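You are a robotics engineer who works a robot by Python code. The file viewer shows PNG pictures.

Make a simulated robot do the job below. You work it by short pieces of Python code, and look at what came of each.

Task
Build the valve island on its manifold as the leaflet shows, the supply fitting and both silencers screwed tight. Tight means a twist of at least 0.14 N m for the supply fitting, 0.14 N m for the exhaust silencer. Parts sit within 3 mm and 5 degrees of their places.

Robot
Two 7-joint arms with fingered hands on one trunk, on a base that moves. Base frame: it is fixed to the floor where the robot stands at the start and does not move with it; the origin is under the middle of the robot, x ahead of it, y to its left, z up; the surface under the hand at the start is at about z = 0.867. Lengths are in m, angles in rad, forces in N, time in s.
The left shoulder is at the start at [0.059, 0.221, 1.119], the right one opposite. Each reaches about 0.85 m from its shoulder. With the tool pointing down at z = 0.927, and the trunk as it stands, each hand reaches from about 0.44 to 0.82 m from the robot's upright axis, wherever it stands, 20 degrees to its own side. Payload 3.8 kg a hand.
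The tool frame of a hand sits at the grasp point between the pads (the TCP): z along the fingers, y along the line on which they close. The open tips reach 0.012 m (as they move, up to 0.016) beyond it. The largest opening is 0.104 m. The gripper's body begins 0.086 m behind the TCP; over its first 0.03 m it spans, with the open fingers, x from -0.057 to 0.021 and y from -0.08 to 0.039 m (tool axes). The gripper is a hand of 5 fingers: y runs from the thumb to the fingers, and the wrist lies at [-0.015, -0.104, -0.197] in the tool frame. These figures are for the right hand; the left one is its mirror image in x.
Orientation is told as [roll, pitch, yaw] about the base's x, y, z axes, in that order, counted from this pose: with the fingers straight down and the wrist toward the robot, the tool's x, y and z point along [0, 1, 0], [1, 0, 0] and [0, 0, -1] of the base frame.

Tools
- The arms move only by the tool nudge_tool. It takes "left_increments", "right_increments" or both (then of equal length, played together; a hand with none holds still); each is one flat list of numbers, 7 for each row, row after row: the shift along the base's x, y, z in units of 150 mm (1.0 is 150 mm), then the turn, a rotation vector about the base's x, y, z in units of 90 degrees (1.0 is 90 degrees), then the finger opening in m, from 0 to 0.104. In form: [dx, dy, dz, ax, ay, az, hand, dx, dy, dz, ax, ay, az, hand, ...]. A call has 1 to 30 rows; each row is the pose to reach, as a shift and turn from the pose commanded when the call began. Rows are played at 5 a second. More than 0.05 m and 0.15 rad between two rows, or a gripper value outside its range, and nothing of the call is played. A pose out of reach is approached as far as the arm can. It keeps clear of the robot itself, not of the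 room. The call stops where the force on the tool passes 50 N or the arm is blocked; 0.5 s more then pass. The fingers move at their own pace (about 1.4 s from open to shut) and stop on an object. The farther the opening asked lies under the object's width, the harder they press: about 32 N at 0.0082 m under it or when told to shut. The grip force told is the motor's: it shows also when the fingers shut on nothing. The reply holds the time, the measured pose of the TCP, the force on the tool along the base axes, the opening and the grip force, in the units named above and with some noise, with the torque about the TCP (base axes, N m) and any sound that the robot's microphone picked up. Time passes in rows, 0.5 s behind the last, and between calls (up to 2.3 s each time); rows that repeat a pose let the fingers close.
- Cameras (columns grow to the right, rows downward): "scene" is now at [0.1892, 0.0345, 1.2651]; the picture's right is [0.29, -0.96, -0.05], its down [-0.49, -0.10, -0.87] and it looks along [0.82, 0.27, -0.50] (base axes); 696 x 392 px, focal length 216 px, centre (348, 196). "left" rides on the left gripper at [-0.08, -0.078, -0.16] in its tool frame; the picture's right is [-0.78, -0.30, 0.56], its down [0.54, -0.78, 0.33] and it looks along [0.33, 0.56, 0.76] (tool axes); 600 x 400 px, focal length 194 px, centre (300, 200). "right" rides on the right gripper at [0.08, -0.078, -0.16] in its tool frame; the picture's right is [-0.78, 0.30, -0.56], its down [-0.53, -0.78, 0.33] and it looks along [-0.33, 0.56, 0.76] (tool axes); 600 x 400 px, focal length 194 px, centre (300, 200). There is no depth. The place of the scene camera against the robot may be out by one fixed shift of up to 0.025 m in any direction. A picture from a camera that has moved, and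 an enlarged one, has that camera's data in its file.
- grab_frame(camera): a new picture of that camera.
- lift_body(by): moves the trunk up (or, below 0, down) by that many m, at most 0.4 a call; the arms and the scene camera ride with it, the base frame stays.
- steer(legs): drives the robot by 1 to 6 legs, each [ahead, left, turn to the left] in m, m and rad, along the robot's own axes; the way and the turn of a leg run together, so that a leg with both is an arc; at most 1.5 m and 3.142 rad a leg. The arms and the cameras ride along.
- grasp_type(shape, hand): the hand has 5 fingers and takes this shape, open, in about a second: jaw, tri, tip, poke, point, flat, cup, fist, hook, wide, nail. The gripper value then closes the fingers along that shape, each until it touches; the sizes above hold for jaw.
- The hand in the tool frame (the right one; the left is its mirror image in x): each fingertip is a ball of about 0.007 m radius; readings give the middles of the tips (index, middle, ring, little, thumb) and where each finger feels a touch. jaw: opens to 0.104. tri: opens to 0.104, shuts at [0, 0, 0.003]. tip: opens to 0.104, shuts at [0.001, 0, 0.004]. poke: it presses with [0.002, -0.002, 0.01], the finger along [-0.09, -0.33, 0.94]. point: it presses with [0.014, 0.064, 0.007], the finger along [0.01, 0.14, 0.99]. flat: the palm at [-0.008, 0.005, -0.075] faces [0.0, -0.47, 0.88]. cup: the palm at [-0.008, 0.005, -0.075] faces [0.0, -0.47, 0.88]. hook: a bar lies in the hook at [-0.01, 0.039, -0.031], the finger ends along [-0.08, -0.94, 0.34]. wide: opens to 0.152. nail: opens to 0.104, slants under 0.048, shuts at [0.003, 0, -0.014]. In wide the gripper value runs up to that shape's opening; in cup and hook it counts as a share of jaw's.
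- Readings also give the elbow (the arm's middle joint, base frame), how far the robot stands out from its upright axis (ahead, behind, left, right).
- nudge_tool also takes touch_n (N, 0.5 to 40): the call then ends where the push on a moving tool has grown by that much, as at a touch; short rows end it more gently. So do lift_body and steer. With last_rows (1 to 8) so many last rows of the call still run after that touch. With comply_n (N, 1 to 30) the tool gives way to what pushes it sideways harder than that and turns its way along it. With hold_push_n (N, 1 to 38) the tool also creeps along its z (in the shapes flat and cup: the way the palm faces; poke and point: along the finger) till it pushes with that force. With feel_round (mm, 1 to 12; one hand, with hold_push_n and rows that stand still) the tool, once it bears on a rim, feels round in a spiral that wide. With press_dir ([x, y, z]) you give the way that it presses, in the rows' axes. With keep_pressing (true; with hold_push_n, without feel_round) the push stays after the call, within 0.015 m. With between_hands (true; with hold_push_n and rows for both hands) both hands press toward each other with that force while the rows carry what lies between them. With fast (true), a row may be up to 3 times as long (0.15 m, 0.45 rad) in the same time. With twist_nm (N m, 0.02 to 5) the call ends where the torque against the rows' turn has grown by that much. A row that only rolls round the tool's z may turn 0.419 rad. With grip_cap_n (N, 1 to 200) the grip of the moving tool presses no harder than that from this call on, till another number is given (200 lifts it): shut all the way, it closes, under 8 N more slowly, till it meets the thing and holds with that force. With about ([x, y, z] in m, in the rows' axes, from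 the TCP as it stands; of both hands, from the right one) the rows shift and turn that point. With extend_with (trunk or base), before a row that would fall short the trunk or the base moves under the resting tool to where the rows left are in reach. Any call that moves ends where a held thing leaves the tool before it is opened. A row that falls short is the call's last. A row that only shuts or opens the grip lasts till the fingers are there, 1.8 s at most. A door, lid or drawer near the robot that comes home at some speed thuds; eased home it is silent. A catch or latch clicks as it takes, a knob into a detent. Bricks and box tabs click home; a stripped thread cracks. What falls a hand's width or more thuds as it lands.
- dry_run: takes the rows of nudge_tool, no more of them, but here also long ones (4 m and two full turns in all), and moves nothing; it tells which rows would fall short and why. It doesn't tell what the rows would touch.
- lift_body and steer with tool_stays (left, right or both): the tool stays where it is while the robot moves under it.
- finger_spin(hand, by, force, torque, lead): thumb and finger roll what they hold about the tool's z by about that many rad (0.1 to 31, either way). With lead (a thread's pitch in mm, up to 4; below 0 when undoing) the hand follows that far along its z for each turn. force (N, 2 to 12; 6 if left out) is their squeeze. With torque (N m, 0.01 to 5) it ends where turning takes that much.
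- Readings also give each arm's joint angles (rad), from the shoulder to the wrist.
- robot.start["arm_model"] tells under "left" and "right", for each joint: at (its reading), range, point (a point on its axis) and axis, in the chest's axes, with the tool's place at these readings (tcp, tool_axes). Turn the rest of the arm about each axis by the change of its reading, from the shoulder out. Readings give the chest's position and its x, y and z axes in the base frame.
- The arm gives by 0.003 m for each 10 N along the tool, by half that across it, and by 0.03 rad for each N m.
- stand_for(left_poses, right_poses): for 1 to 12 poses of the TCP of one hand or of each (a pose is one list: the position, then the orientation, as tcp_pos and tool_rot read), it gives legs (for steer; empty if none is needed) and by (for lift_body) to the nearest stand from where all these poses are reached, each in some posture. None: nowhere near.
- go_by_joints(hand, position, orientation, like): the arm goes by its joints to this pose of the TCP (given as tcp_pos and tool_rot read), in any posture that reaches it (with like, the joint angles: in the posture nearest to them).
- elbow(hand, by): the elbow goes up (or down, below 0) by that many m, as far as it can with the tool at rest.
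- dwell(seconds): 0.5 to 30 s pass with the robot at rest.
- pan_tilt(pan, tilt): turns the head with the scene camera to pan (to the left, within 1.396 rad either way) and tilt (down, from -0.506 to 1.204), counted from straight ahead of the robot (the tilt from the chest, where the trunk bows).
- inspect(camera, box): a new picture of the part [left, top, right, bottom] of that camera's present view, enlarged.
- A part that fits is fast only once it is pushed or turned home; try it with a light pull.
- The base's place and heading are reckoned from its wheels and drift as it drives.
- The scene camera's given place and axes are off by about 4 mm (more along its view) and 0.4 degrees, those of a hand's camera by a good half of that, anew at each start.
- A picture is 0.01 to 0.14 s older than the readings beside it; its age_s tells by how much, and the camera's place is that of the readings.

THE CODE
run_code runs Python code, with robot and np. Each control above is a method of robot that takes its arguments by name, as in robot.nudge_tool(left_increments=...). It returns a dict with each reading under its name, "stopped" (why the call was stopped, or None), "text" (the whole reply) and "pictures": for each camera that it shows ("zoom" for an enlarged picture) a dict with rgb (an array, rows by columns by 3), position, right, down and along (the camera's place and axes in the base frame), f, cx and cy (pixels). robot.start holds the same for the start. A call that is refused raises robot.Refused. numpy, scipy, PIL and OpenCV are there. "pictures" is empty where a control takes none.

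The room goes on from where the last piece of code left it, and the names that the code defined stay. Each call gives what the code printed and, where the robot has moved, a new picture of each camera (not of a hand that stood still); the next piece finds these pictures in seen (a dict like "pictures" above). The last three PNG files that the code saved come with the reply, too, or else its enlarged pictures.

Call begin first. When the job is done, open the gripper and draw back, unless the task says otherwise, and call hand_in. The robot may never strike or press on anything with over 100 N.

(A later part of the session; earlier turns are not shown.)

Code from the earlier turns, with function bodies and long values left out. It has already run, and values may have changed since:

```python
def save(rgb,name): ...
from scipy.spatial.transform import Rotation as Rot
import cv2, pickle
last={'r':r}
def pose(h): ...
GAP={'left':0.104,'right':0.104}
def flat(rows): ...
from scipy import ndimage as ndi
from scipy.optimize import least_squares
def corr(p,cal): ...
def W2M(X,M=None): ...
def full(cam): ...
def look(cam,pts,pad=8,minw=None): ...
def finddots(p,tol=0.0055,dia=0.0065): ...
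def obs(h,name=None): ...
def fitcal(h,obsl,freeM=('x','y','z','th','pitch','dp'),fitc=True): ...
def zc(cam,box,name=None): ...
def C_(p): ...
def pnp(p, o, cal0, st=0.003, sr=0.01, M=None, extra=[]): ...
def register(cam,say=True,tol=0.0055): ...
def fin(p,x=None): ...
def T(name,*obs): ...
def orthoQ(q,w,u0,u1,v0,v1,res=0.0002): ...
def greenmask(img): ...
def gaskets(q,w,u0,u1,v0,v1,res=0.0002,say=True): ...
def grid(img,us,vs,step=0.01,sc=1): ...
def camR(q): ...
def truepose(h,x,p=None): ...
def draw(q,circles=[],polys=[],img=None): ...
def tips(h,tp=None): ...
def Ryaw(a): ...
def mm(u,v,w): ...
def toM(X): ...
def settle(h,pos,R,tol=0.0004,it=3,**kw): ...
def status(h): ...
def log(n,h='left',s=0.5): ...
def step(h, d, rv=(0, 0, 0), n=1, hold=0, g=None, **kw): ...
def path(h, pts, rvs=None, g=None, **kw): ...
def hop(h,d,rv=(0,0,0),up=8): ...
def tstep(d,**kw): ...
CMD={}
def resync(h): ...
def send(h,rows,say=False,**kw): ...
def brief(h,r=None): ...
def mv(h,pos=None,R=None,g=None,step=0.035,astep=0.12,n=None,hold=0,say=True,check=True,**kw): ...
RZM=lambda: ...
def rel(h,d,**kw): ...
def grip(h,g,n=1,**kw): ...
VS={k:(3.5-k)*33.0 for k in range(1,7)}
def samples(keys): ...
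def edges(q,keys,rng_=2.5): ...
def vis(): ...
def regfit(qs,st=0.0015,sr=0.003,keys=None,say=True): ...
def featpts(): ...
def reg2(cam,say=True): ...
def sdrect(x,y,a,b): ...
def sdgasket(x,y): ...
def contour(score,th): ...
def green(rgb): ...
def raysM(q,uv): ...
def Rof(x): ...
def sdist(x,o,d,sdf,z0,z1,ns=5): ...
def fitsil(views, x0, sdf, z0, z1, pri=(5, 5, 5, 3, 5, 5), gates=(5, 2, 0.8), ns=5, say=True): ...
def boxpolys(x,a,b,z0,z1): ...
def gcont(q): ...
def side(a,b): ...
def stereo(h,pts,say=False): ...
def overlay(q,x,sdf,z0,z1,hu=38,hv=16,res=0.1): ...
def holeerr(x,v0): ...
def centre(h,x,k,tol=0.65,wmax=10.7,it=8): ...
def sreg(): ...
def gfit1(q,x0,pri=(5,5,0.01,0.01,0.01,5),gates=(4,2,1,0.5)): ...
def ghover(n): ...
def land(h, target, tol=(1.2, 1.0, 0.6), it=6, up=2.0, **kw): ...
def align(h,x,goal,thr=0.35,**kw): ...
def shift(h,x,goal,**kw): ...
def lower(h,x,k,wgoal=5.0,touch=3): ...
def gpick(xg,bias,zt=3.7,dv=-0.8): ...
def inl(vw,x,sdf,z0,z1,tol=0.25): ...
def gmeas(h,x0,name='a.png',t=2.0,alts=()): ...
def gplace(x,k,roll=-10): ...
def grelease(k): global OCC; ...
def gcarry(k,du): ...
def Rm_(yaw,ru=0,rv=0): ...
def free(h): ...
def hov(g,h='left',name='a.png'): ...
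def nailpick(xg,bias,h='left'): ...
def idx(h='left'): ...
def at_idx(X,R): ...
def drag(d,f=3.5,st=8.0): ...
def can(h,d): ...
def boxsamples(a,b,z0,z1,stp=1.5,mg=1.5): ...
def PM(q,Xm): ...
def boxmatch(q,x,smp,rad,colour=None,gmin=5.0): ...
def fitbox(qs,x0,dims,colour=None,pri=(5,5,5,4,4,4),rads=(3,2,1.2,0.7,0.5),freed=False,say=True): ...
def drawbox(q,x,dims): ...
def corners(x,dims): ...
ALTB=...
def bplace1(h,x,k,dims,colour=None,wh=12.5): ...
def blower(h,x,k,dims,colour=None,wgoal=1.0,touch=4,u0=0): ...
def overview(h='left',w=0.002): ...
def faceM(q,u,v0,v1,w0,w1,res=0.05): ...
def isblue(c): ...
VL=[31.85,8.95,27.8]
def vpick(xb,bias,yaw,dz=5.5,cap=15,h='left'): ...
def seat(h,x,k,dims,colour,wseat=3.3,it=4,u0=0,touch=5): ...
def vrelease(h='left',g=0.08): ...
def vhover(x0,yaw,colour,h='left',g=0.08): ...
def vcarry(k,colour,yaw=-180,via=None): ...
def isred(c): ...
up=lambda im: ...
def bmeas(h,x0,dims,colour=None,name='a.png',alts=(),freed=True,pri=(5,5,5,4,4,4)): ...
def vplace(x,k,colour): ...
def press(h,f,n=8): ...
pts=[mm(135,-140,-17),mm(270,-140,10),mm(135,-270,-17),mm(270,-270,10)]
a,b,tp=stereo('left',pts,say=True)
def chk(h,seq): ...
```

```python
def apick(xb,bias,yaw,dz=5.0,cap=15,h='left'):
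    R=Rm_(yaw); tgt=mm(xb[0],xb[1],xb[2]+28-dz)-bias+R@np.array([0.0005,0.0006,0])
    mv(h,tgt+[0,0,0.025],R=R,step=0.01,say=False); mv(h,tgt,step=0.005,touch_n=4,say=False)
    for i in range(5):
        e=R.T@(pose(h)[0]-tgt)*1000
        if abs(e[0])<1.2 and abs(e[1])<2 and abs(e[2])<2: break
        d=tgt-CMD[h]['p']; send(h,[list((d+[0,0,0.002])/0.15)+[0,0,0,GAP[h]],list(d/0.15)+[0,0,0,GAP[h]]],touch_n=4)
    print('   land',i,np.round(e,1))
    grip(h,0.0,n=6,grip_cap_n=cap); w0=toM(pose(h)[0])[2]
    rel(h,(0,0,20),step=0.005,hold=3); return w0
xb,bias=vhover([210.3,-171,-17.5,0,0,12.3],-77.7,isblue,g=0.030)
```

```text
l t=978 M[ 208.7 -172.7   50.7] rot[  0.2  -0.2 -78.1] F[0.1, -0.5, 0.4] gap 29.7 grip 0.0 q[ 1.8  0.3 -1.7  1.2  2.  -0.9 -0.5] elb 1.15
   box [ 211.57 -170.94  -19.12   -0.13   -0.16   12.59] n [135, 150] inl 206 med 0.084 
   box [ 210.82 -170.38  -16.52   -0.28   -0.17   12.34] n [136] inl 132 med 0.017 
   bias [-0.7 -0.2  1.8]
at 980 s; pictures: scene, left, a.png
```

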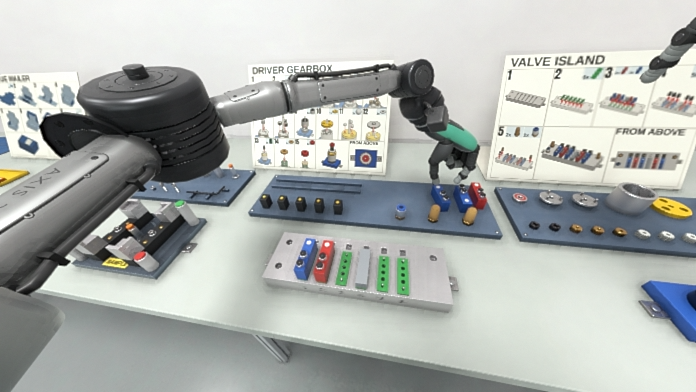

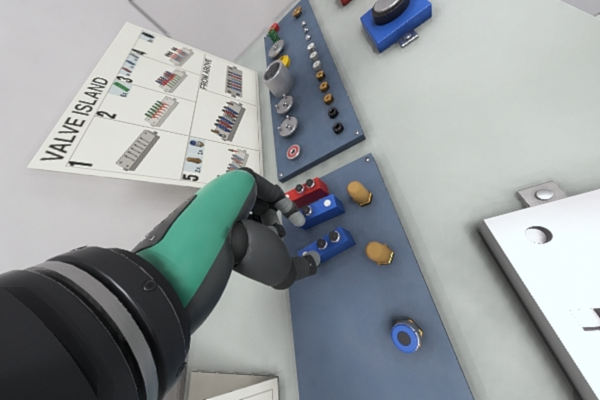

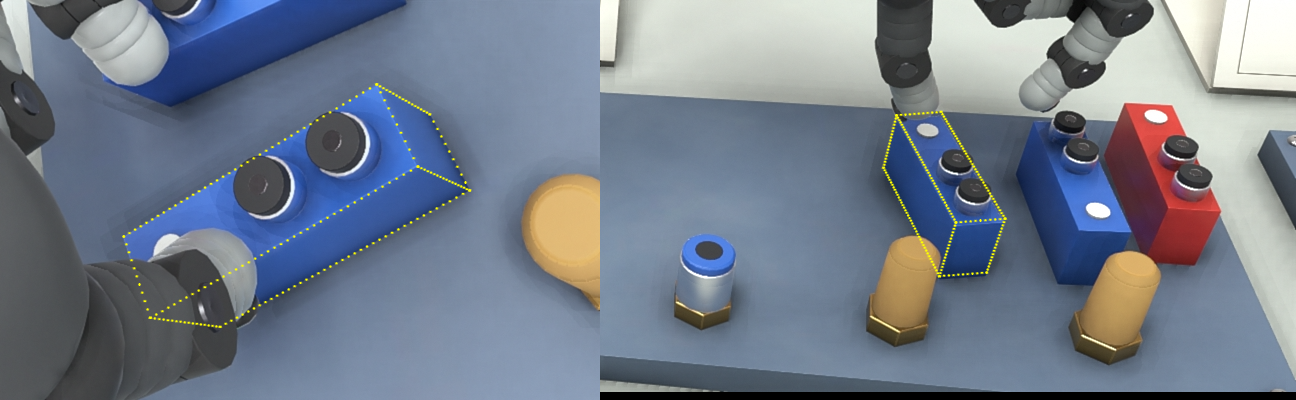

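```python
grip('left',0.026,n=2)
w0=apick(xb,bias,xb[5]-90,dz=3.0)
rel('left',(0,0,25),step=0.012,say=False)
mv('left',mm(215,-75,w0+42),R=Ryaw(0),astep=0.1)
mv('left',mm(215,-75,w0+10),step=0.01)
save(side(look('left',corners([215,-75,-10,0,0,90],VL))['rgb'],look('scene',[mm(215,-75,5)])['rgb']),'a.png')
```

```text
l t=983 M[ 208.6 -172.6   51.1] rot[  0.2  -0.1 -78. ] F[0.18, 0.22, 0.14] gap 24.0 grip 0.0 q[ 1.8  0.3 -1.7  1.2  2.  -0.9 -0.5] elb 1.15
   land 4 [-0.9 -1.   0.6]
l t=991 M[ 211.2 -169.9    6. ] rot[  0.3  -0.2 -77.5] F[-0.11, 0.0, -0.08] gap 12.3 grip 15.9 q[ 1.8  0.3 -1.7  1.2  2.  -0.9 -0.5] elb 1.13 | left_touch: [[-0.0023, 0.01, 0.0044], -, -, -, [-0.0012, -0.0079, 0.0028]]
l t=993 M[ 213.3 -172.3   26.6] rot[  0.2  -0.2 -77.5] F[0.14, -0.07, -0.59] gap 12.3 grip 14.4 q[ 1.8  0.3 -1.7  1.2  2.  -0.9 -0.5] elb 1.14 | left_touch: [[-0.0029, 0.01, 0.0037], -, -, -, [-0.0033, -0.0077, 0.0025]]
l t=997 M[213.4 -74.8  48.4] rot[0.2 0.2 0.2] F[-0.1, -0.5, -0.5] gap 11.9 grip 15.3 q[ 2.2  0.4 -2.2  1.7  1.3 -1.   1.5] elb 1.24 | left_touch: [[-0.0036, 0.0096, 0.0038], -, -, -, [-0.0029, -0.0081, 0.0024]]
l t=998 M[215.  -74.2  15.9] rot[ 0.1  0.2 -0.1] F[-0.8, -0.2, -1.4] gap 11.9 grip 15.2 q[ 2.2  0.4 -2.2  1.7  1.3 -1.   1.5] elb 1.23 | left_touch: [[-0.0033, 0.0109, 0.0041], -, -, -, [-0.0033, -0.0084, 0.0032]]
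at 999 s; pictures: scene, left, a.png
```

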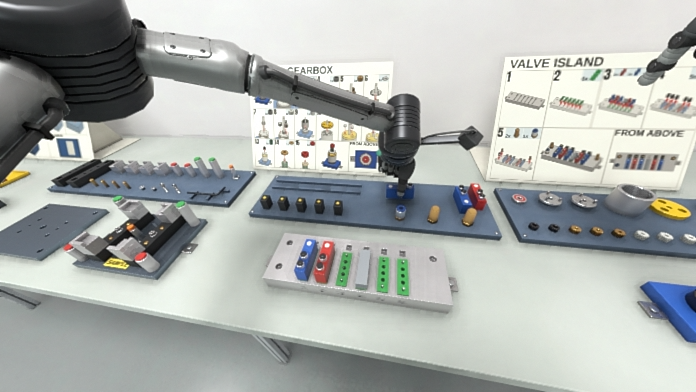

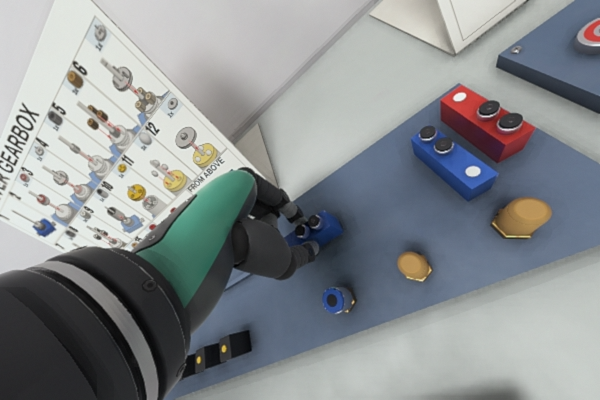

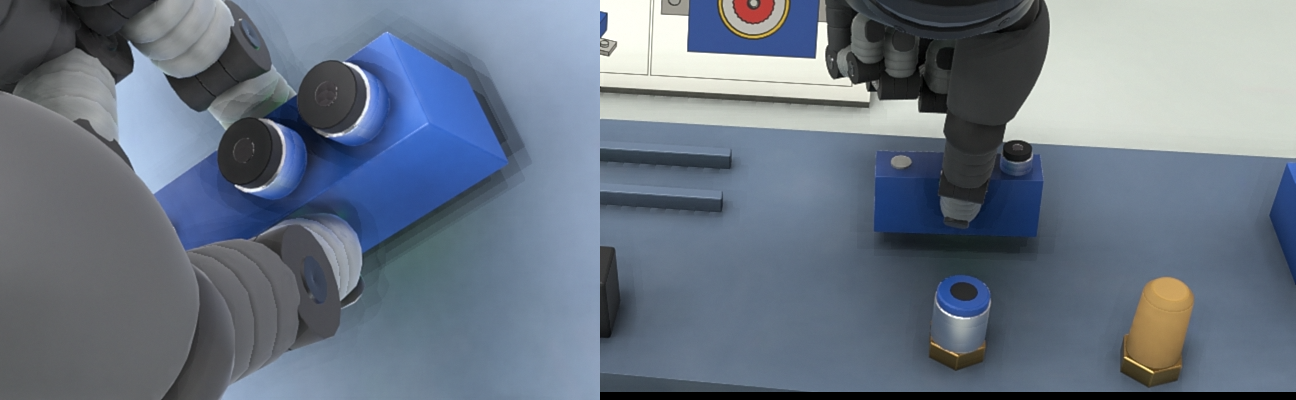

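```python
def setdown(w,g,h='left'):
    t=toM(CMD[h]['p']); mv(h,mm(t[0],t[1],w-3),step=0.002,touch_n=3)
    grip(h,g,n=2); assert free(h)
    rel(h,(0,0,24),step=0.008,say=False); rel(h,(0,0,40),step=0.015,say=False)
setdown(w0,0.034)
xb,bias=vhover([214.5,-75,-17,0,0,90],-90,isblue)
```

```text
l t=1003 M[215.2 -74.4   6.3] rot[ 0.1  0.1 -0.1] F[0.0, -0.3, 1.2] gap 12.0 grip 15.4 q[ 2.2  0.4 -2.2  1.7  1.3 -1.   1.5] elb 1.23 STOPPED: stopped in row 7 (left hand): the force on the tool changed by as much as was asked; the commanded pose now lies on the row's line, as far along as the tool got | left_touch: [[-0.003, 0.0087, 0.0037], -, -, -, [-0.0029, -0.0083, 0.0028]]
l t=1005 M[215.3 -74.4   5.8] rot[ 0.1  0.2 -0.1] F[-0.15, -0.23, 0.48] gap 32.5 grip 0.0 q[ 2.2  0.4 -2.2  1.7  1.3 -1.   1.5] elb 1.22
l t=1012 M[213.3 -73.8  47.6] rot[ -0.2  -0.2 -90.1] F[0.6, -0.2, 0.0] gap 82.8 grip 0.1 q[ 1.8  0.5 -1.7  1.2  2.2 -1.1 -0.9] elb 1.14
   box [214.64 -77.19 -18.31  -0.3    0.06  90.84] n [171, 147] inl 298 med 0.049 
   box [214.36 -77.08 -17.53  -0.26   0.15  90.91] n [170] inl 168 med 0.020 
   bias [-0.9 -0.8  0. ]
at 1014 s; pictures: scene, left, a.png
```

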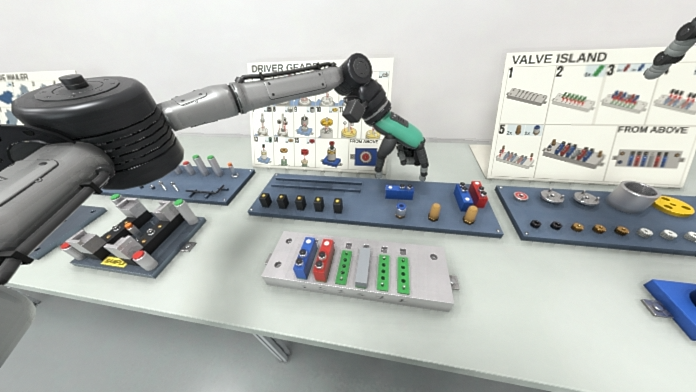

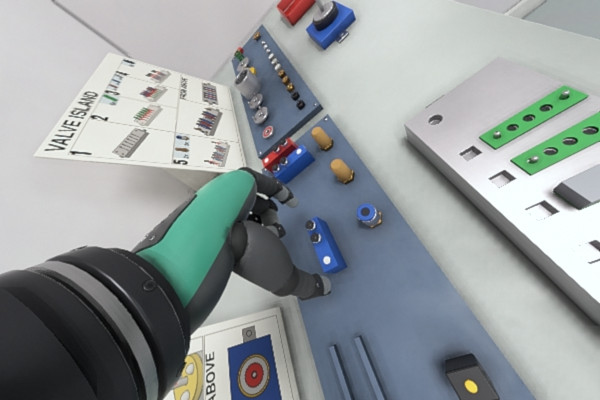

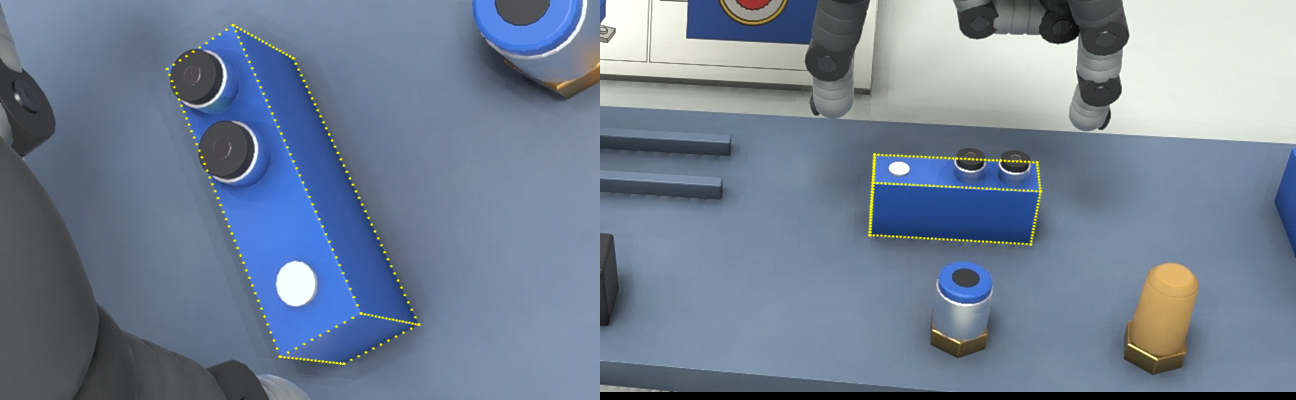

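```python
vpick(xb,bias,xb[5]-180)
x=vcarry(3,isblue)
```

```text
land 0 [ 0.   1.1 -0.4]
l t=1020 M[215.5 -78.    5.3] rot[ -0.2   0.2 -89.2] F[-0.01, -0.11, -0.17] gap 58.2 grip 15.1 q[ 1.8  0.5 -1.7  1.2  2.2 -1.  -0.9] elb 1.13 | left_touch: [[0.0009, 0.031, 0.0039], -, -, -, [0.0001, -0.0332, 0.004]]
l t=1022 M[215.6 -75.7  26.2] rot[ -0.2   0.2 -89.2] F[-0.18, -0.29, -0.23] gap 58.2 grip 15.2 q[ 1.8  0.5 -1.7  1.2  2.2 -1.1 -0.9] elb 1.13 | left_touch: [[0.0014, 0.0307, 0.0041], -, -, -, [0.0003, -0.0326, 0.0028]]
l t=1029 M[-1.3 16.9 43.8] rot[   0.     0.1 -179.8] F[0.3, 0.6, -0.5] gap 57.4 grip 15.2 q[ 1.8  0.7 -1.6  1.8  2.2 -1.8 -1.9] elb 1.13 | left_touch: [[-0.0002, 0.0304, 0.0045], -, -, -, [-0.0001, -0.0333, 0.0024]]
   box [-0.97 17.54 21.94 -0.31 -0.76  0.83] inl 120 from read tcp [  0.33   0.76 -22.28]
at 1031 s; pictures: scene, left, a.png
```

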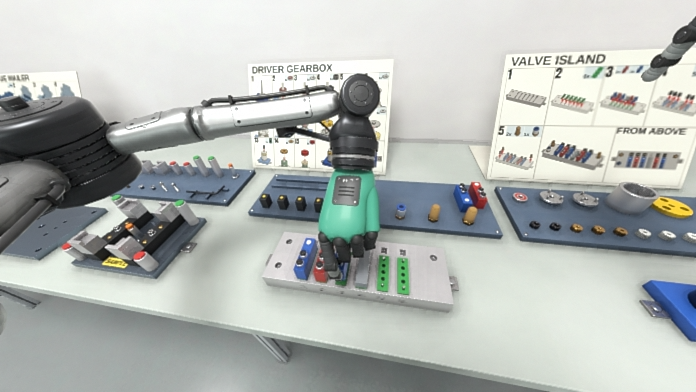

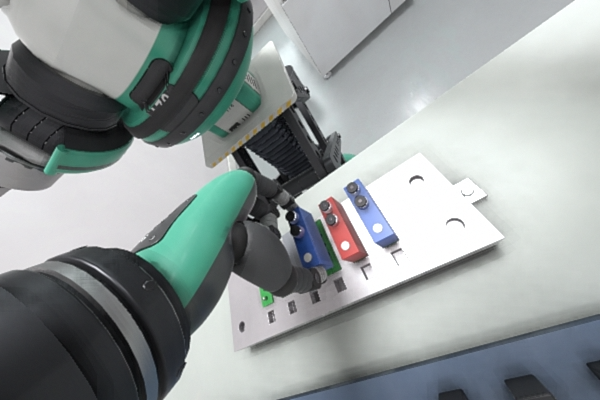

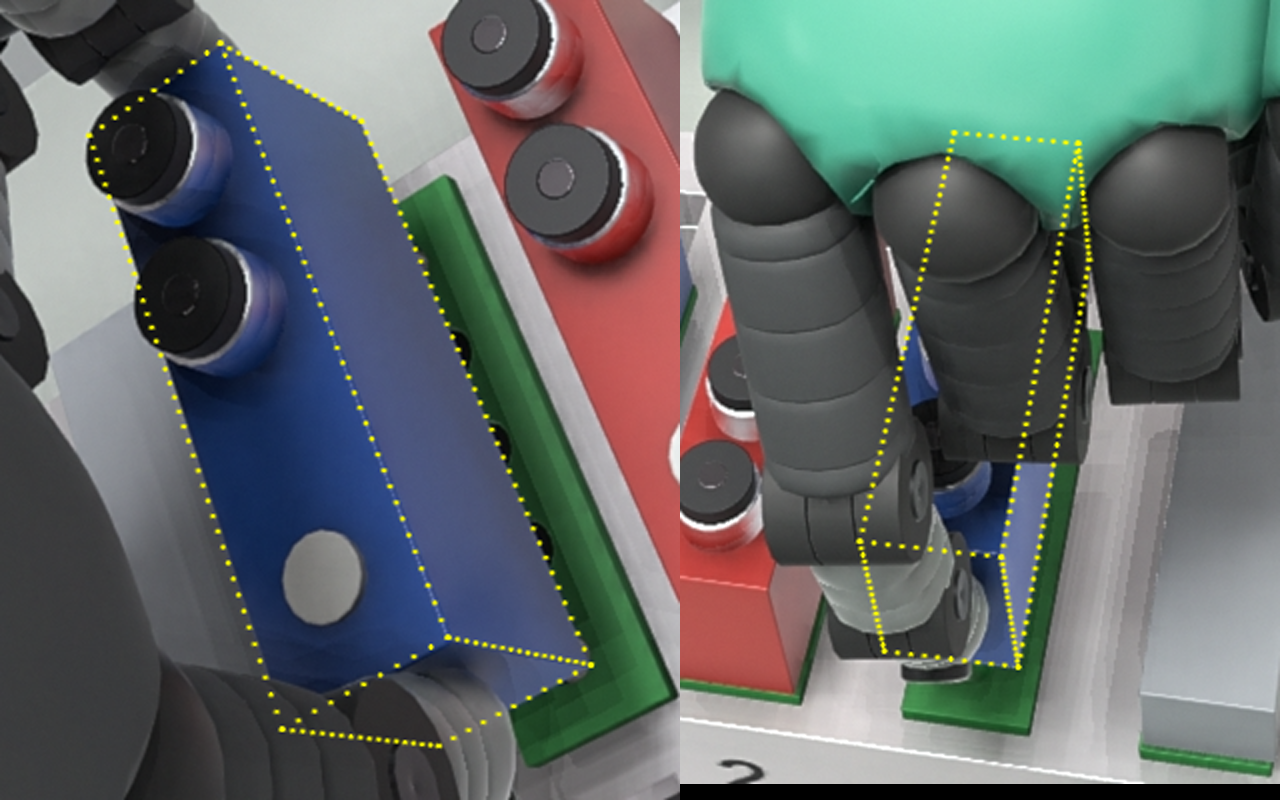

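```python
def isblue(c): return c[2]>1.25*c[0] and c[2]>1.2*c[1] and c[2]>40
x=bmeas('left',x,VL,isblue)
x=vplace(x,3,isblue)
x=seat('left',x,3,VL,isblue,touch=6,it=2)
```

```text
box [-0.93 16.1  21.13 -1.35 -0.57 -1.12] inl 176 from read tcp [  0.37  -0.68 -23.19]
   box [ 0.39 18.16 12.28  0.5   0.65  1.46] inl 184 from read tcp [  0.61   0.81 -23.74]
l t=1043 M[-0.1 15.1 31.8] rot[  -1.2   -0.2 -178.6] F[1.4, -0.8, 0.5] gap 58.1 grip 15.6 q[ 1.8  0.7 -1.6  1.8  2.2 -1.8 -1.9] elb 1.12 STOPPED: stopped in row 8 (left hand): the force on the tool changed by as much as was asked; the commanded pose now lies on the row's line, as far along as the tool got | left_touch: [[0.0002, 0.0307, 0.0043], -, -, -, [-0.0005, -0.0331, 0.0036]]
   box [-0.35 17.8   9.11 -0.04  0.09  1.82] inl 172 from read tcp [  0.01   0.74 -22.61]
l t=1049 M[-0.8 18.  32.7] rot[  -1.2   -0.1 -178.6] F[0.0, 0.7, 2.6] gap 58.1 grip 15.1 q[ 1.8  0.7 -1.6  1.8  2.2 -1.8 -1.9] elb 1.13 STOPPED: stopped in row 5 (left hand): the force on the tool changed by as much as was asked; the commanded pose now lies on the row's line, as far along as the tool got | left_touch: [[-0.0004, 0.0307, 0.0037], -, -, -, [-0.0002, -0.0328, 0.0028]]
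   box [ 0.02 18.12  8.67 -0.77 -0.24  1.3 ] inl 179 from read tcp [  0.86   0.09 -24.05]
l t=1055 M[-1.1 15.  30.9] rot[  -1.2   -0.1 -178.4] F[-0.4, 0.2, 2.3] gap 57.4 grip 15.0 q[ 1.8  0.7 -1.6  1.8  2.2 -1.8 -1.8] elb 1.12 STOPPED: stopped in row 5 (left hand): the force on the tool changed by as much as was asked; the commanded pose now lies on the row's line, as far along as the tool got | left_touch: [[0.0003, 0.031, 0.004], -, -, -, [-0.0002, -0.0328, 0.0025]]
   box [ 0.3  17.66  8.44  0.36 -0.23  1.45] inl 186 from read tcp [  0.23   1.15 -23.88]
at 1057 s; pictures: scene, left, a.png
```

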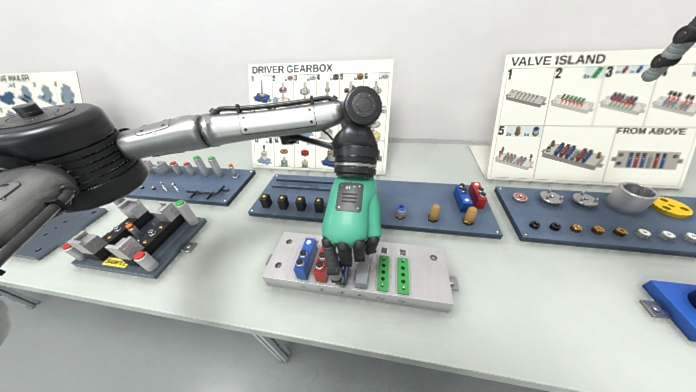

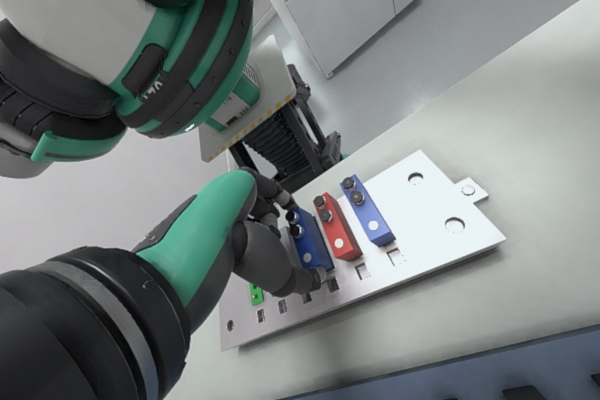

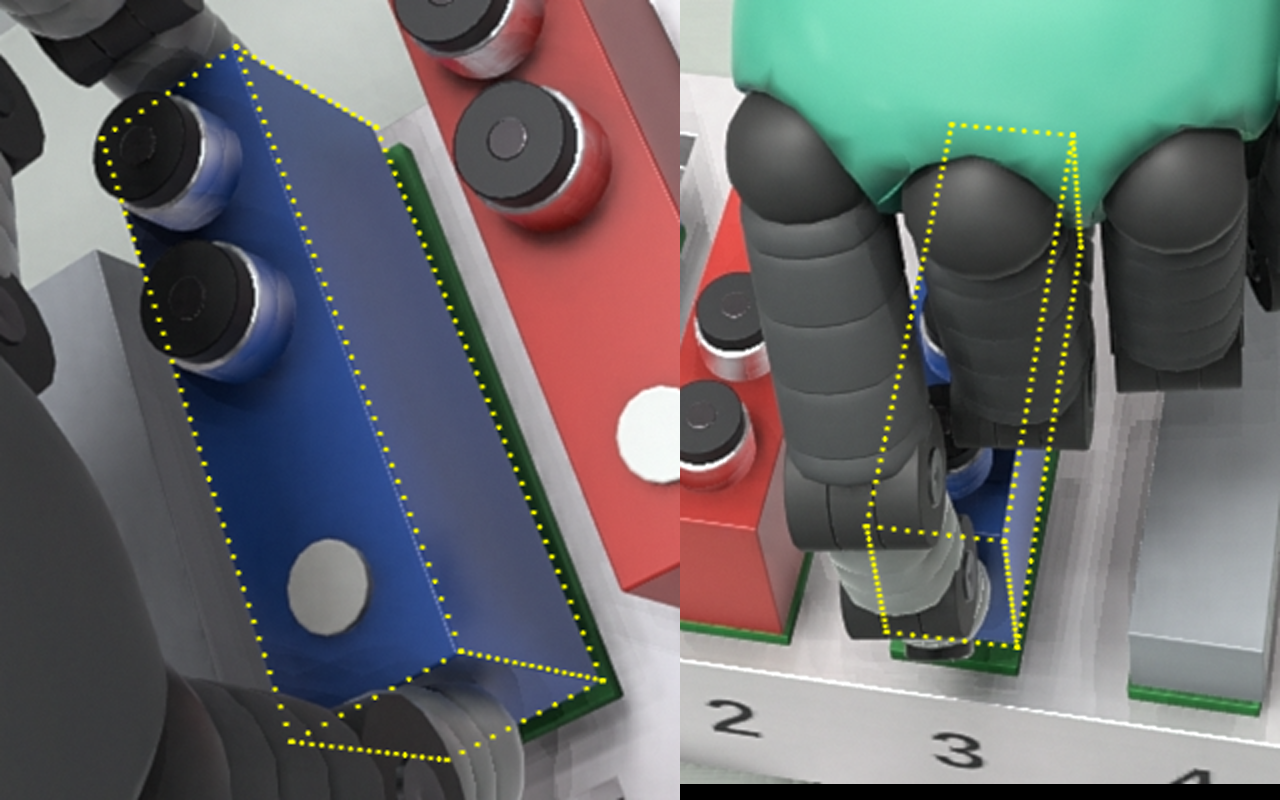

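```python
rel('left',(0,0,3),n=1,say=False)
x=bmeas('left',x+[0,0,3,0,0,0],VL,isblue,alts=ALTB[2:6]); x[3:]=[0,0,1.45]
align('left',x,[0,VS[3],12,0,0,0],n=2,say=False)
x=bmeas('left',[0,VS[3],12,0,0,0],VL,isblue,alts=ALTB[2:6],pri=(5,5,5,1.5,1.5,2))
x=blower('left',x,3,VL,isblue,wgoal=1.3,touch=5)
```

```text
box [ 0.63 16.66 10.64  0.22  0.1   1.68] inl 187 from read tcp [  1.09   1.2  -23.88]
   box [ 0.11 17.2  11.81  0.43  0.3   0.48] inl 171 from read tcp [  0.     2.01 -23.31]
l t=1070 M[ 0.8 14.7 25.3] rot[  -1.5   -0.5 -179.9] F[-2.2, -0.1, 3.5] gap 57.9 grip 15.2 q[ 1.7  0.7 -1.6  1.8  2.2 -1.8 -1.9] elb 1.12 | left_touch: [[0.0004, 0.0316, 0.0043], -, -, -, [-0.0003, -0.033, 0.0033]]
   box [ 0.39 16.26  3.27  0.17 -0.1   0.47] inl 161 from read tcp [ -0.46   1.57 -22.05]
at 1072 s; pictures: scene, left, a.png
```

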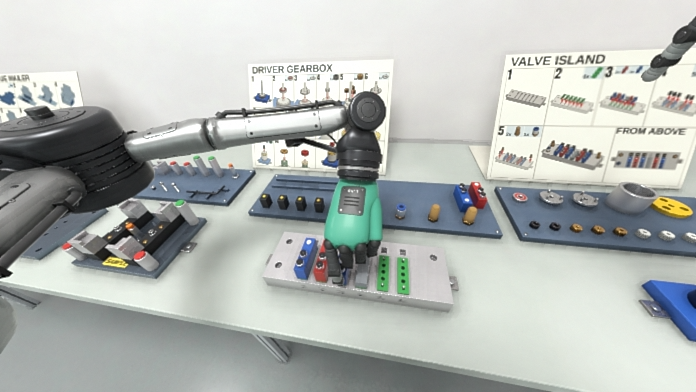

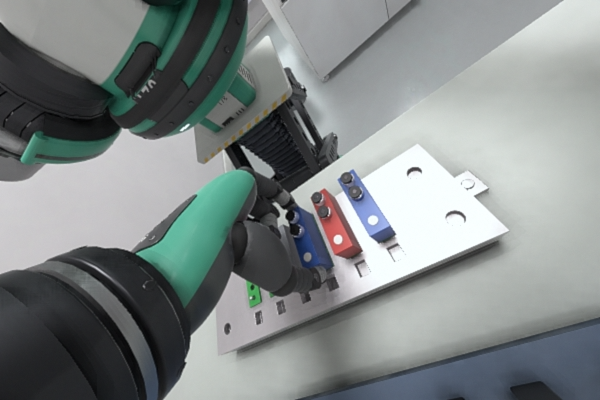

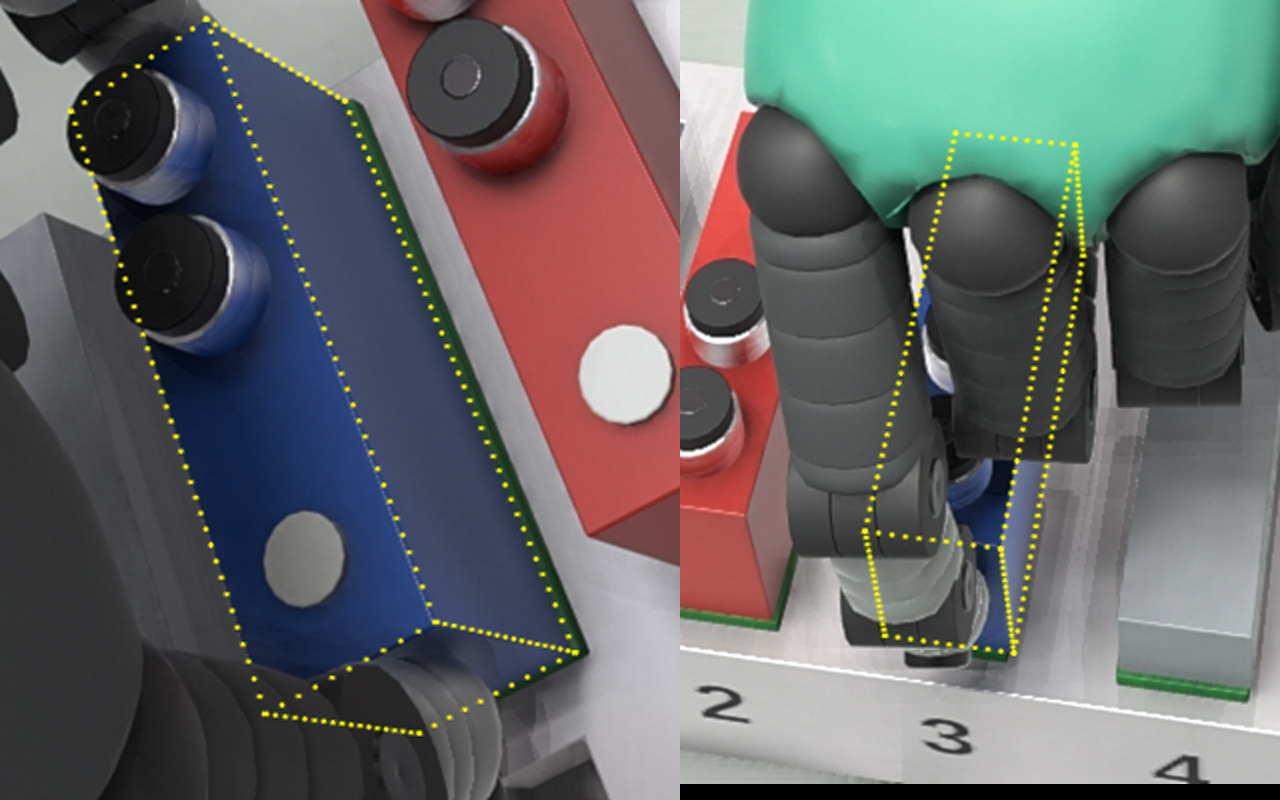

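```python
s=press('left',7)
if not s: s=press('left',10)
assert s
vrelease()
mv('left',mm(100,-100,100),R=Ryaw(-90),say=False)
xb,bias=vhover([227.3,-253.8,-17.5,0,0,0],0,isred)
```

```text
l t=1075 M[ 0.6 15.  25.2] rot[  -1.5   -0.5 -179.9] F[-1.54, 1.08, 5.61] gap 57.8 grip 15.5 q[ 1.7  0.7 -1.6  1.8  2.2 -1.8 -1.9] elb 1.12 | heard: snap | left_touch: [[0.0001, 0.0305, 0.0038], -, -, -, [-0.0002, -0.0338, 0.0026]]
l t=1078 M[ 0.8 15.  25.2] rot[  -1.5   -0.6 -179.9] F[-0.27, 0.02, 0.35] gap 79.9 grip 0.1 q[ 1.7  0.7 -1.6  1.8  2.2 -1.8 -1.9] elb 1.12
l t=1088 M[ 228.9 -253.4   51.5] rot[0.  0.1 0. ] F[-0.5, 0.8, -0.4] gap 79.9 grip 0.1 q[ 2.  -0.1 -1.9  1.   1.3 -1.2  1.3] elb 1.17
   too few edges 0
   box [ 228.96 -253.12  -17.39   -0.02   -0.29    0.08] n [185, 71] inl 225 med 0.060 
   box [ 228.89 -253.21  -17.05    0.13   -0.35    0.09] n [185] inl 174 med 0.055 
   bias [0. 0. 0.]
at 1090 s; pictures: scene, left, a.png
```

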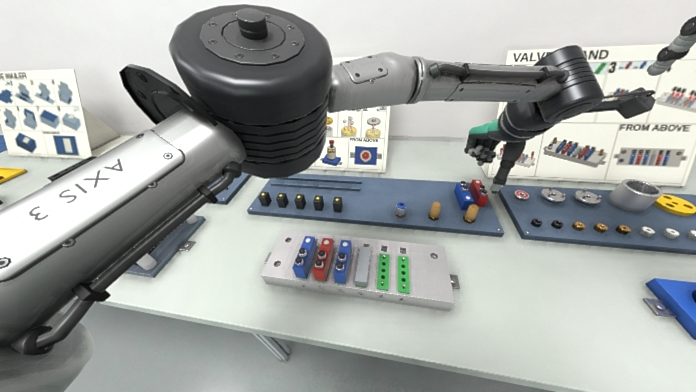

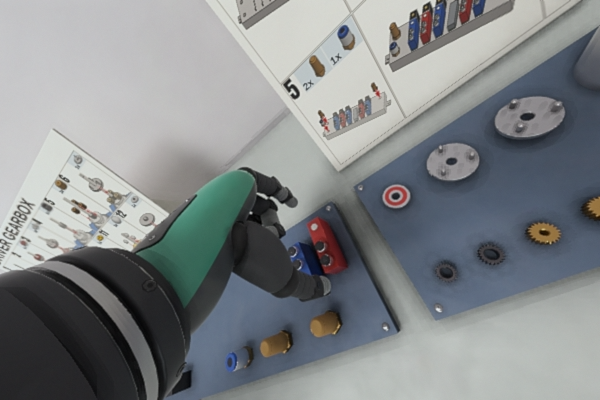

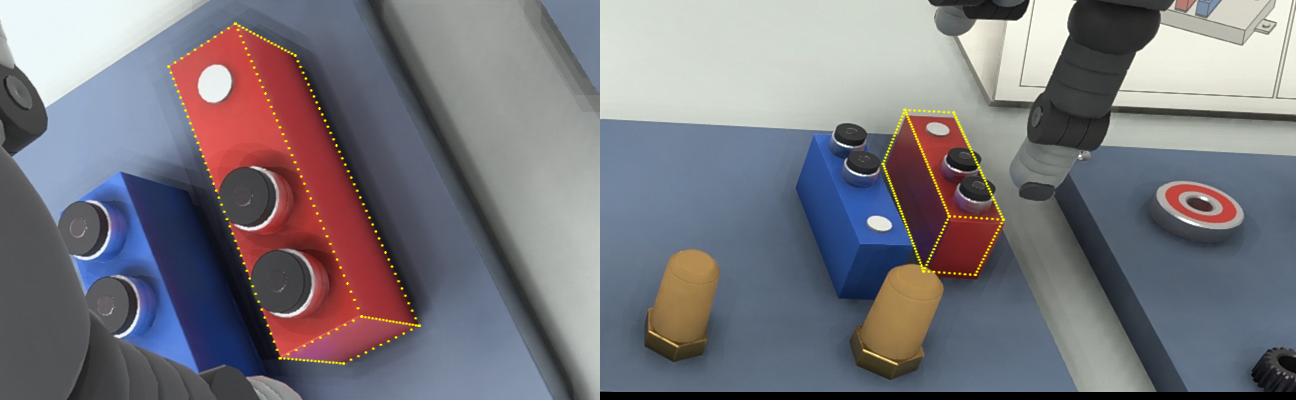

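```python
vpick(xb,bias,xb[5]); w0=xb[2]+22.5
rel('left',(0,0,22),step=0.012,say=False)
mv('left',mm(222,-115,w0+42),say=False)
mv('left',mm(222,-115,w0+10),step=0.01,say=False)
setdown(w0-0.5,0.08)
xb,bias=vhover([221,-115,-17.3,0,0,0],-90,isred,g=0.03)
```

```text
land 0 [0.4 0.4 0.3]
l t=1097 M[ 229.4 -253.2    4.9] rot[0.  0.1 0. ] F[0.12, 0.06, 0.09] gap 57.8 grip 14.8 q[ 1.8 -0.1 -1.7  1.   1.  -1.3  1.3] elb 1.12 | left_touch: [[-0.0005, 0.0314, 0.0045], -, -, -, [0.0007, -0.0329, 0.0024]]
l t=1099 M[ 228.3 -254.8   26.6] rot[0.  0.1 0. ] F[-0.08, 0.34, -0.31] gap 57.8 grip 14.5 q[ 1.8 -0.1 -1.6  1.   1.  -1.3  1.3] elb 1.12 | left_touch: [[-0.0004, 0.031, 0.0031], -, -, -, [-0.0002, -0.033, 0.0031]]
l t=1105 M[ 221.9 -114.8    5.1] rot[ 0.  -0.1  0. ] F[0.0, 1.4, 1.4] gap 57.8 grip 15.1 q[ 1.7  0.4 -1.6  1.5  0.9 -1.4  1.4] elb 1.11 STOPPED: stopped in row 7 (left hand): the force on the tool changed by as much as was asked; the commanded pose now lies on the row's line, as far along as the tool got | left_touch: [[-0.0002, 0.032, 0.0042], -, -, -, [-0.0003, -0.0323, 0.0033]]
l t=1107 M[ 221.9 -114.8    4.7] rot[0.  0.1 0. ] F[0.08, -0.02, 0.25] gap 78.6 grip 0.0 q[ 1.7  0.4 -1.6  1.5  0.9 -1.4  1.4] elb 1.11
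l t=1114 M[ 221.1 -114.1   51.2] rot[  0.2   0.  -89.9] F[0.2, 1.3, 0.3] gap 29.1 grip 0.0 q[ 1.6  0.4 -1.3  1.1  1.8 -1.3 -0.8] elb 1.09
   box [ 219.3  -114.65  -16.64   -0.39   -0.52    0.47] n [148, 175] inl 301 med 0.068 
   box [ 219.46 -114.89  -17.2    -0.35   -0.48    0.46] n [150] inl 148 med 0.026 
   bias [-0.9 -0.2  0.2]
at 1116 s; pictures: scene, left, a.png
```

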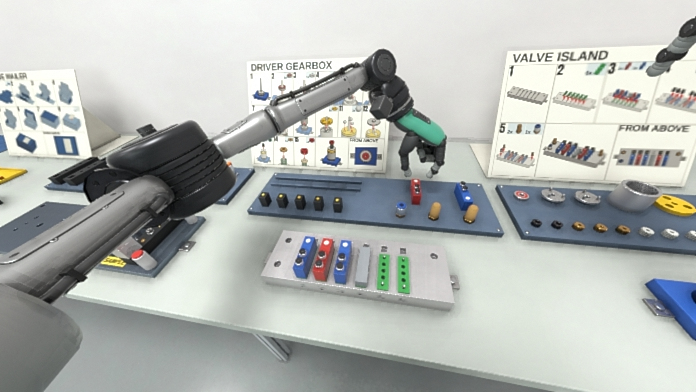

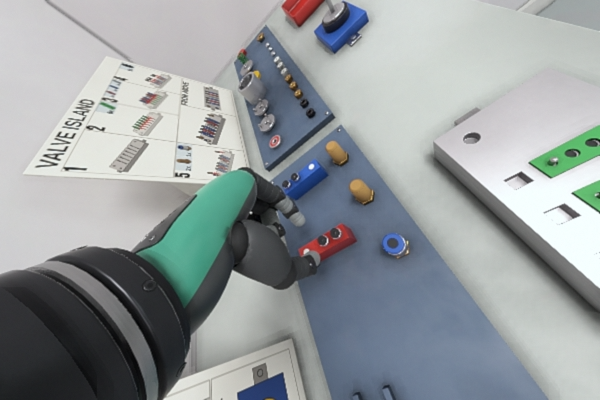

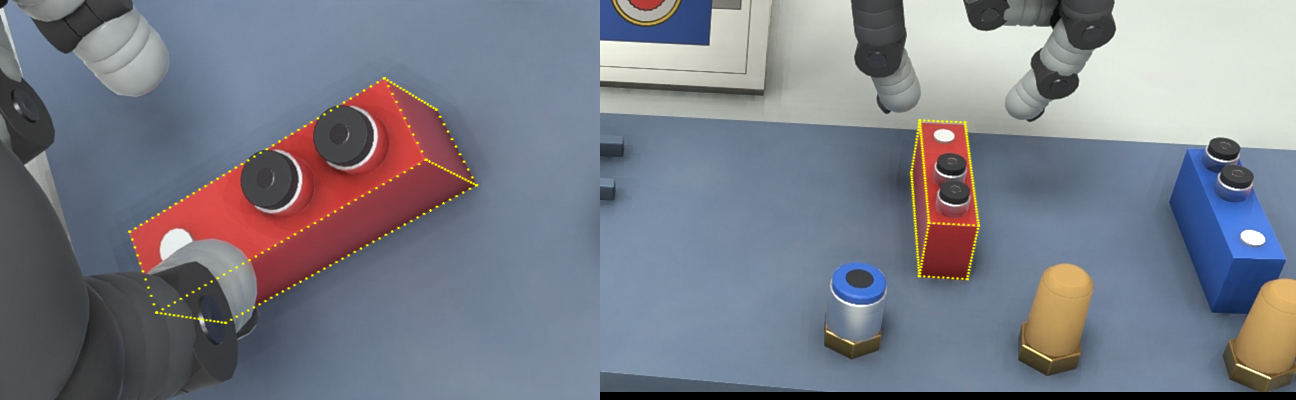

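```python
w0=apick(xb,bias,xb[5]-90,dz=2.0)
rel('left',(0,0,45),step=0.015,say=False)
mv('left',mm(30,VS[5],72),R=Ryaw(-90),say=False)
mv('left',mm(0,VS[5],50),step=0.012)
t=toM(pose('left')[0])
x=bmeas('left',[t[0],t[1],t[2]-26,0,0,0],VL,isred,alts=ALTB)
```

```text
land 1 [ 0.6 -0.2  1.9]
l t=1124 M[ 221.4 -115.1    6.5] rot[  0.1  -0.1 -89.4] F[0.13, 0.23, 0.06] gap 14.1 grip 15.0 q[ 1.6  0.4 -1.3  1.1  1.8 -1.2 -0.8] elb 1.07 | left_touch: [[-0.0009, 0.0076, 0.0038], -, -, -, [-0.0005, -0.0099, 0.0019]]
l t=1125 M[ 221.6 -114.8   27.3] rot[  0.1  -0.1 -89.4] F[-0.08, 0.08, -0.87] gap 13.1 grip 15.0 q[ 1.6  0.4 -1.3  1.1  1.8 -1.2 -0.8] elb 1.08 | left_touch: [[-0.005, 0.0073, 0.0047], -, -, -, [-0.0028, -0.0097, 0.0022]]
l t=1130 M[ -1.6 -49.1  52.2] rot[ -0.2   0.  -89.9] F[-0.5, 0.3, -1.0] gap 13.4 grip 14.9 q[ 1.5  1.  -1.3  2.2  1.7 -1.1 -0.3] elb 1.08 | left_touch: [[-0.0048, 0.0069, 0.0038], -, -, -, [-0.0057, -0.0101, 0.0033]]
   too few edges 4
   box [ -7.33 -46.38  26.52   1.62   3.93   2.34] inl 219 from read tcp [ -6.02   2.76 -25.8 ]
at 1132 s; pictures: scene, left, a.png
```

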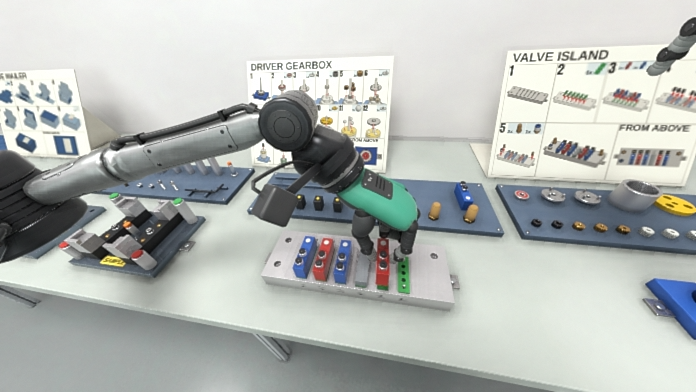

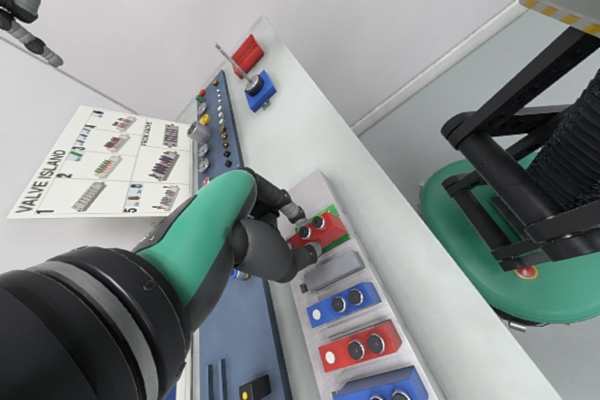

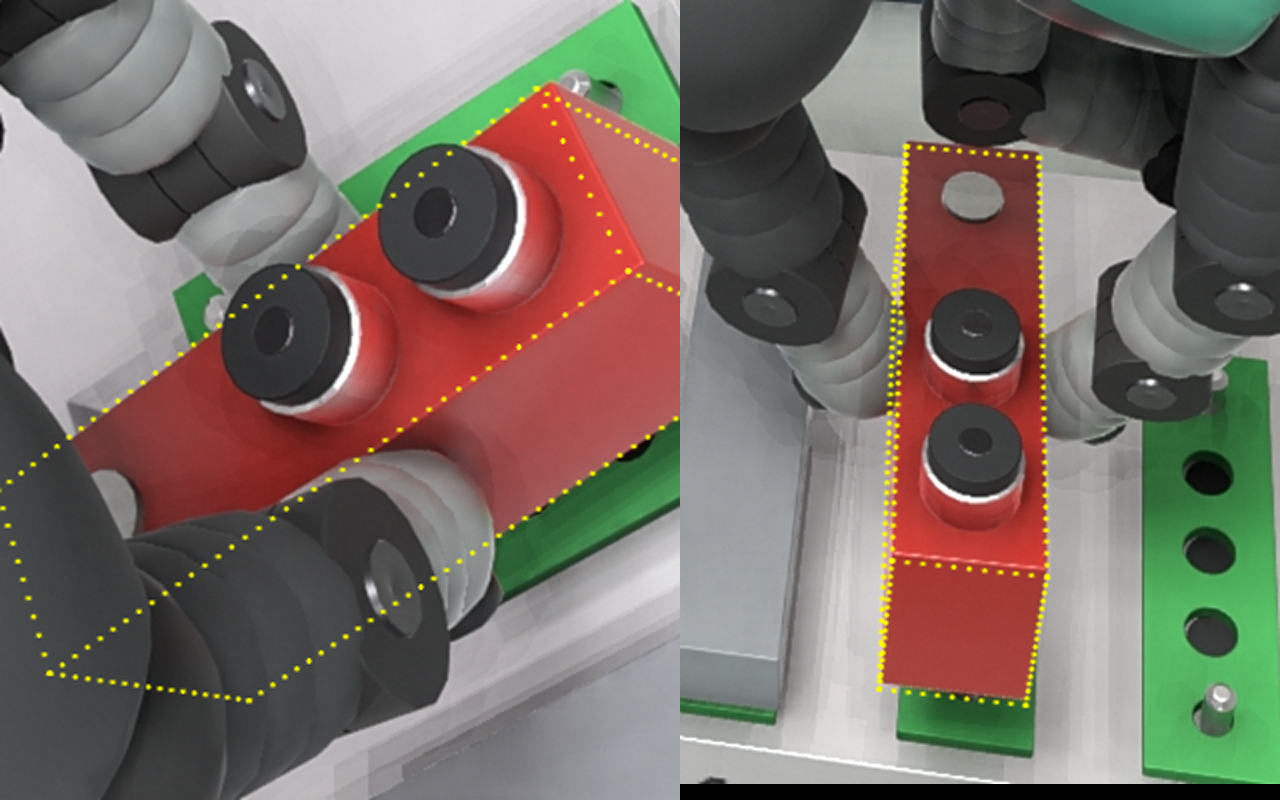

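```python
PLACED=[([0,VS[1],3.25,0,0,0],VL,isblue),([0,VS[2],3.25,0,0,0],VL,isred),([0,VS[3],3.25,0,0,0],VL,isblue),([0,VS[4],3.4,0,0,0],[31.75,8.9,14.1],None)]
def reg2(cam,say=True):
    qs=[fin(look(cam,[mm(u,v,w) for u in (-34,56) for v in vv for w in (0,30)],pad=3)) for vv in ((143,10),(10,-143))]
    x=np.zeros(6); st,sr=(0.0015,0.003) if cam!='scene' else (0.0007,0.0015)
    for rg,rad in ((3.0,3.0),(2,2),(1.2,1.0),(1.0,0.6)):
        X3=[];T3=[];UV=[]
        for q in qs:
            qc=corr(q,x); qc['sm']=q.setdefault('sm',ndi.gaussian_filter(np.asarray(q['rgb']).astype(np.float32),(0.7,0.7,0)))
            nrm=lambda uv:[(uv[0]-q['cx'])/q['f'],(uv[1]-q['cy'])/q['f']]
            for k,c_,n_,uv,d in edges(qc,vis(),rg): X3.append([c_[0],c_[1],0]);T3.append([-n_[1],n_[0],0]);UV.append(nrm(uv))
            ne=len(X3)
            for xp,dims,col in PLACED:
                smp=boxsamples(dims[0],dims[1],0,dims[2],stp=3.0); xp=np.array(xp,float)
                keep=smp[0][:,2]>3; smp=tuple(s_[keep] for s_ in smp)
                for m in boxmatch(qc,xp,smp,rad,col,gmin=8): i=int(m[0]); X3.append(xp[:3]+smp[0][i]);T3.append(smp[1][i]);UV.append(nrm(m[1:3]))
        if len(X3)<15: print('   too few edges',len(X3)); return x
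        X3=np.array(X3);T3=np.array(T3,float);UV=np.array(UV)
        def res(x_):
            q=corr(qs[0],x_); o=W2M(q['position'])*1000; d=np.c_[UV,np.ones(len(UV))]@camR(q).T@RZM()
            n_=np.cross(d,T3); n_/=np.linalg.norm(n_,axis=1)[:,None]
            return np.r_[((X3-o)*n_).sum(1)/max(0.15,rad/6),x_[:3]/st*2,x_[3:]/sr*2]
        s_=least_squares(res,x,x_scale=0.001,loss='cauchy'); x=s_.x
    rr=s_.fun[:-6]*0.15
    if say: print('   reg',cam,len(rr),'inl',int((abs(rr)<0.25).sum()),'med',round(np.median(abs(rr)),3),'x',np.round(x[:3]*1000,2),np.round(np.rad2deg(x[3:]),2))
    return x
reg2('left'); reg2('scene')
def bmeas(h,x0,dims,colour=None,name='a.png',alts=(),freed=True,pri=(5,5,5,4,4,4)):
    a,b,tp=stereo(h,corners(x0,dims)); best=None
    for dx in [np.zeros(6)]+[np.array(d_,float) for d_ in alts]:
        x,n=fitbox([a,b],np.array(x0,float)+dx,dims,colour,say=False,freed=freed,pri=pri)
        if best is None or n>best[0]: best=(n,x)
    n,x=best; u15=lambda im:cv2.resize(im,None,fx=1.5,fy=1.5,interpolation=cv2.INTER_CUBIC)
    save(side(u15(drawbox(a,x,dims)[:,50:550]),u15(drawbox(b,x,dims)[:,180:520])),name); last['ab']=(a,b)
    print('   box',np.round(x,2),'inl',n,'from read tcp',np.round(x[:3]-toM(pose(h)[0]),2)); return x
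x=bmeas('left',x,VL,isred,alts=ALTB)
```

```text
reg left 292 inl 242 med 0.13 x [-1.63  0.23  0.43] [-0.05  0.03  0.02]
   reg scene 370 inl 324 med 0.09 x [-0.3  -0.19 -0.1 ] [-0.02  0.04  0.  ]
   box [ -5.45 -45.43  27.63   4.9    5.8   -4.45] inl 34 from read tcp [ -4.24   3.73 -24.69]
at 1139 s; pictures: scene, a.png
```

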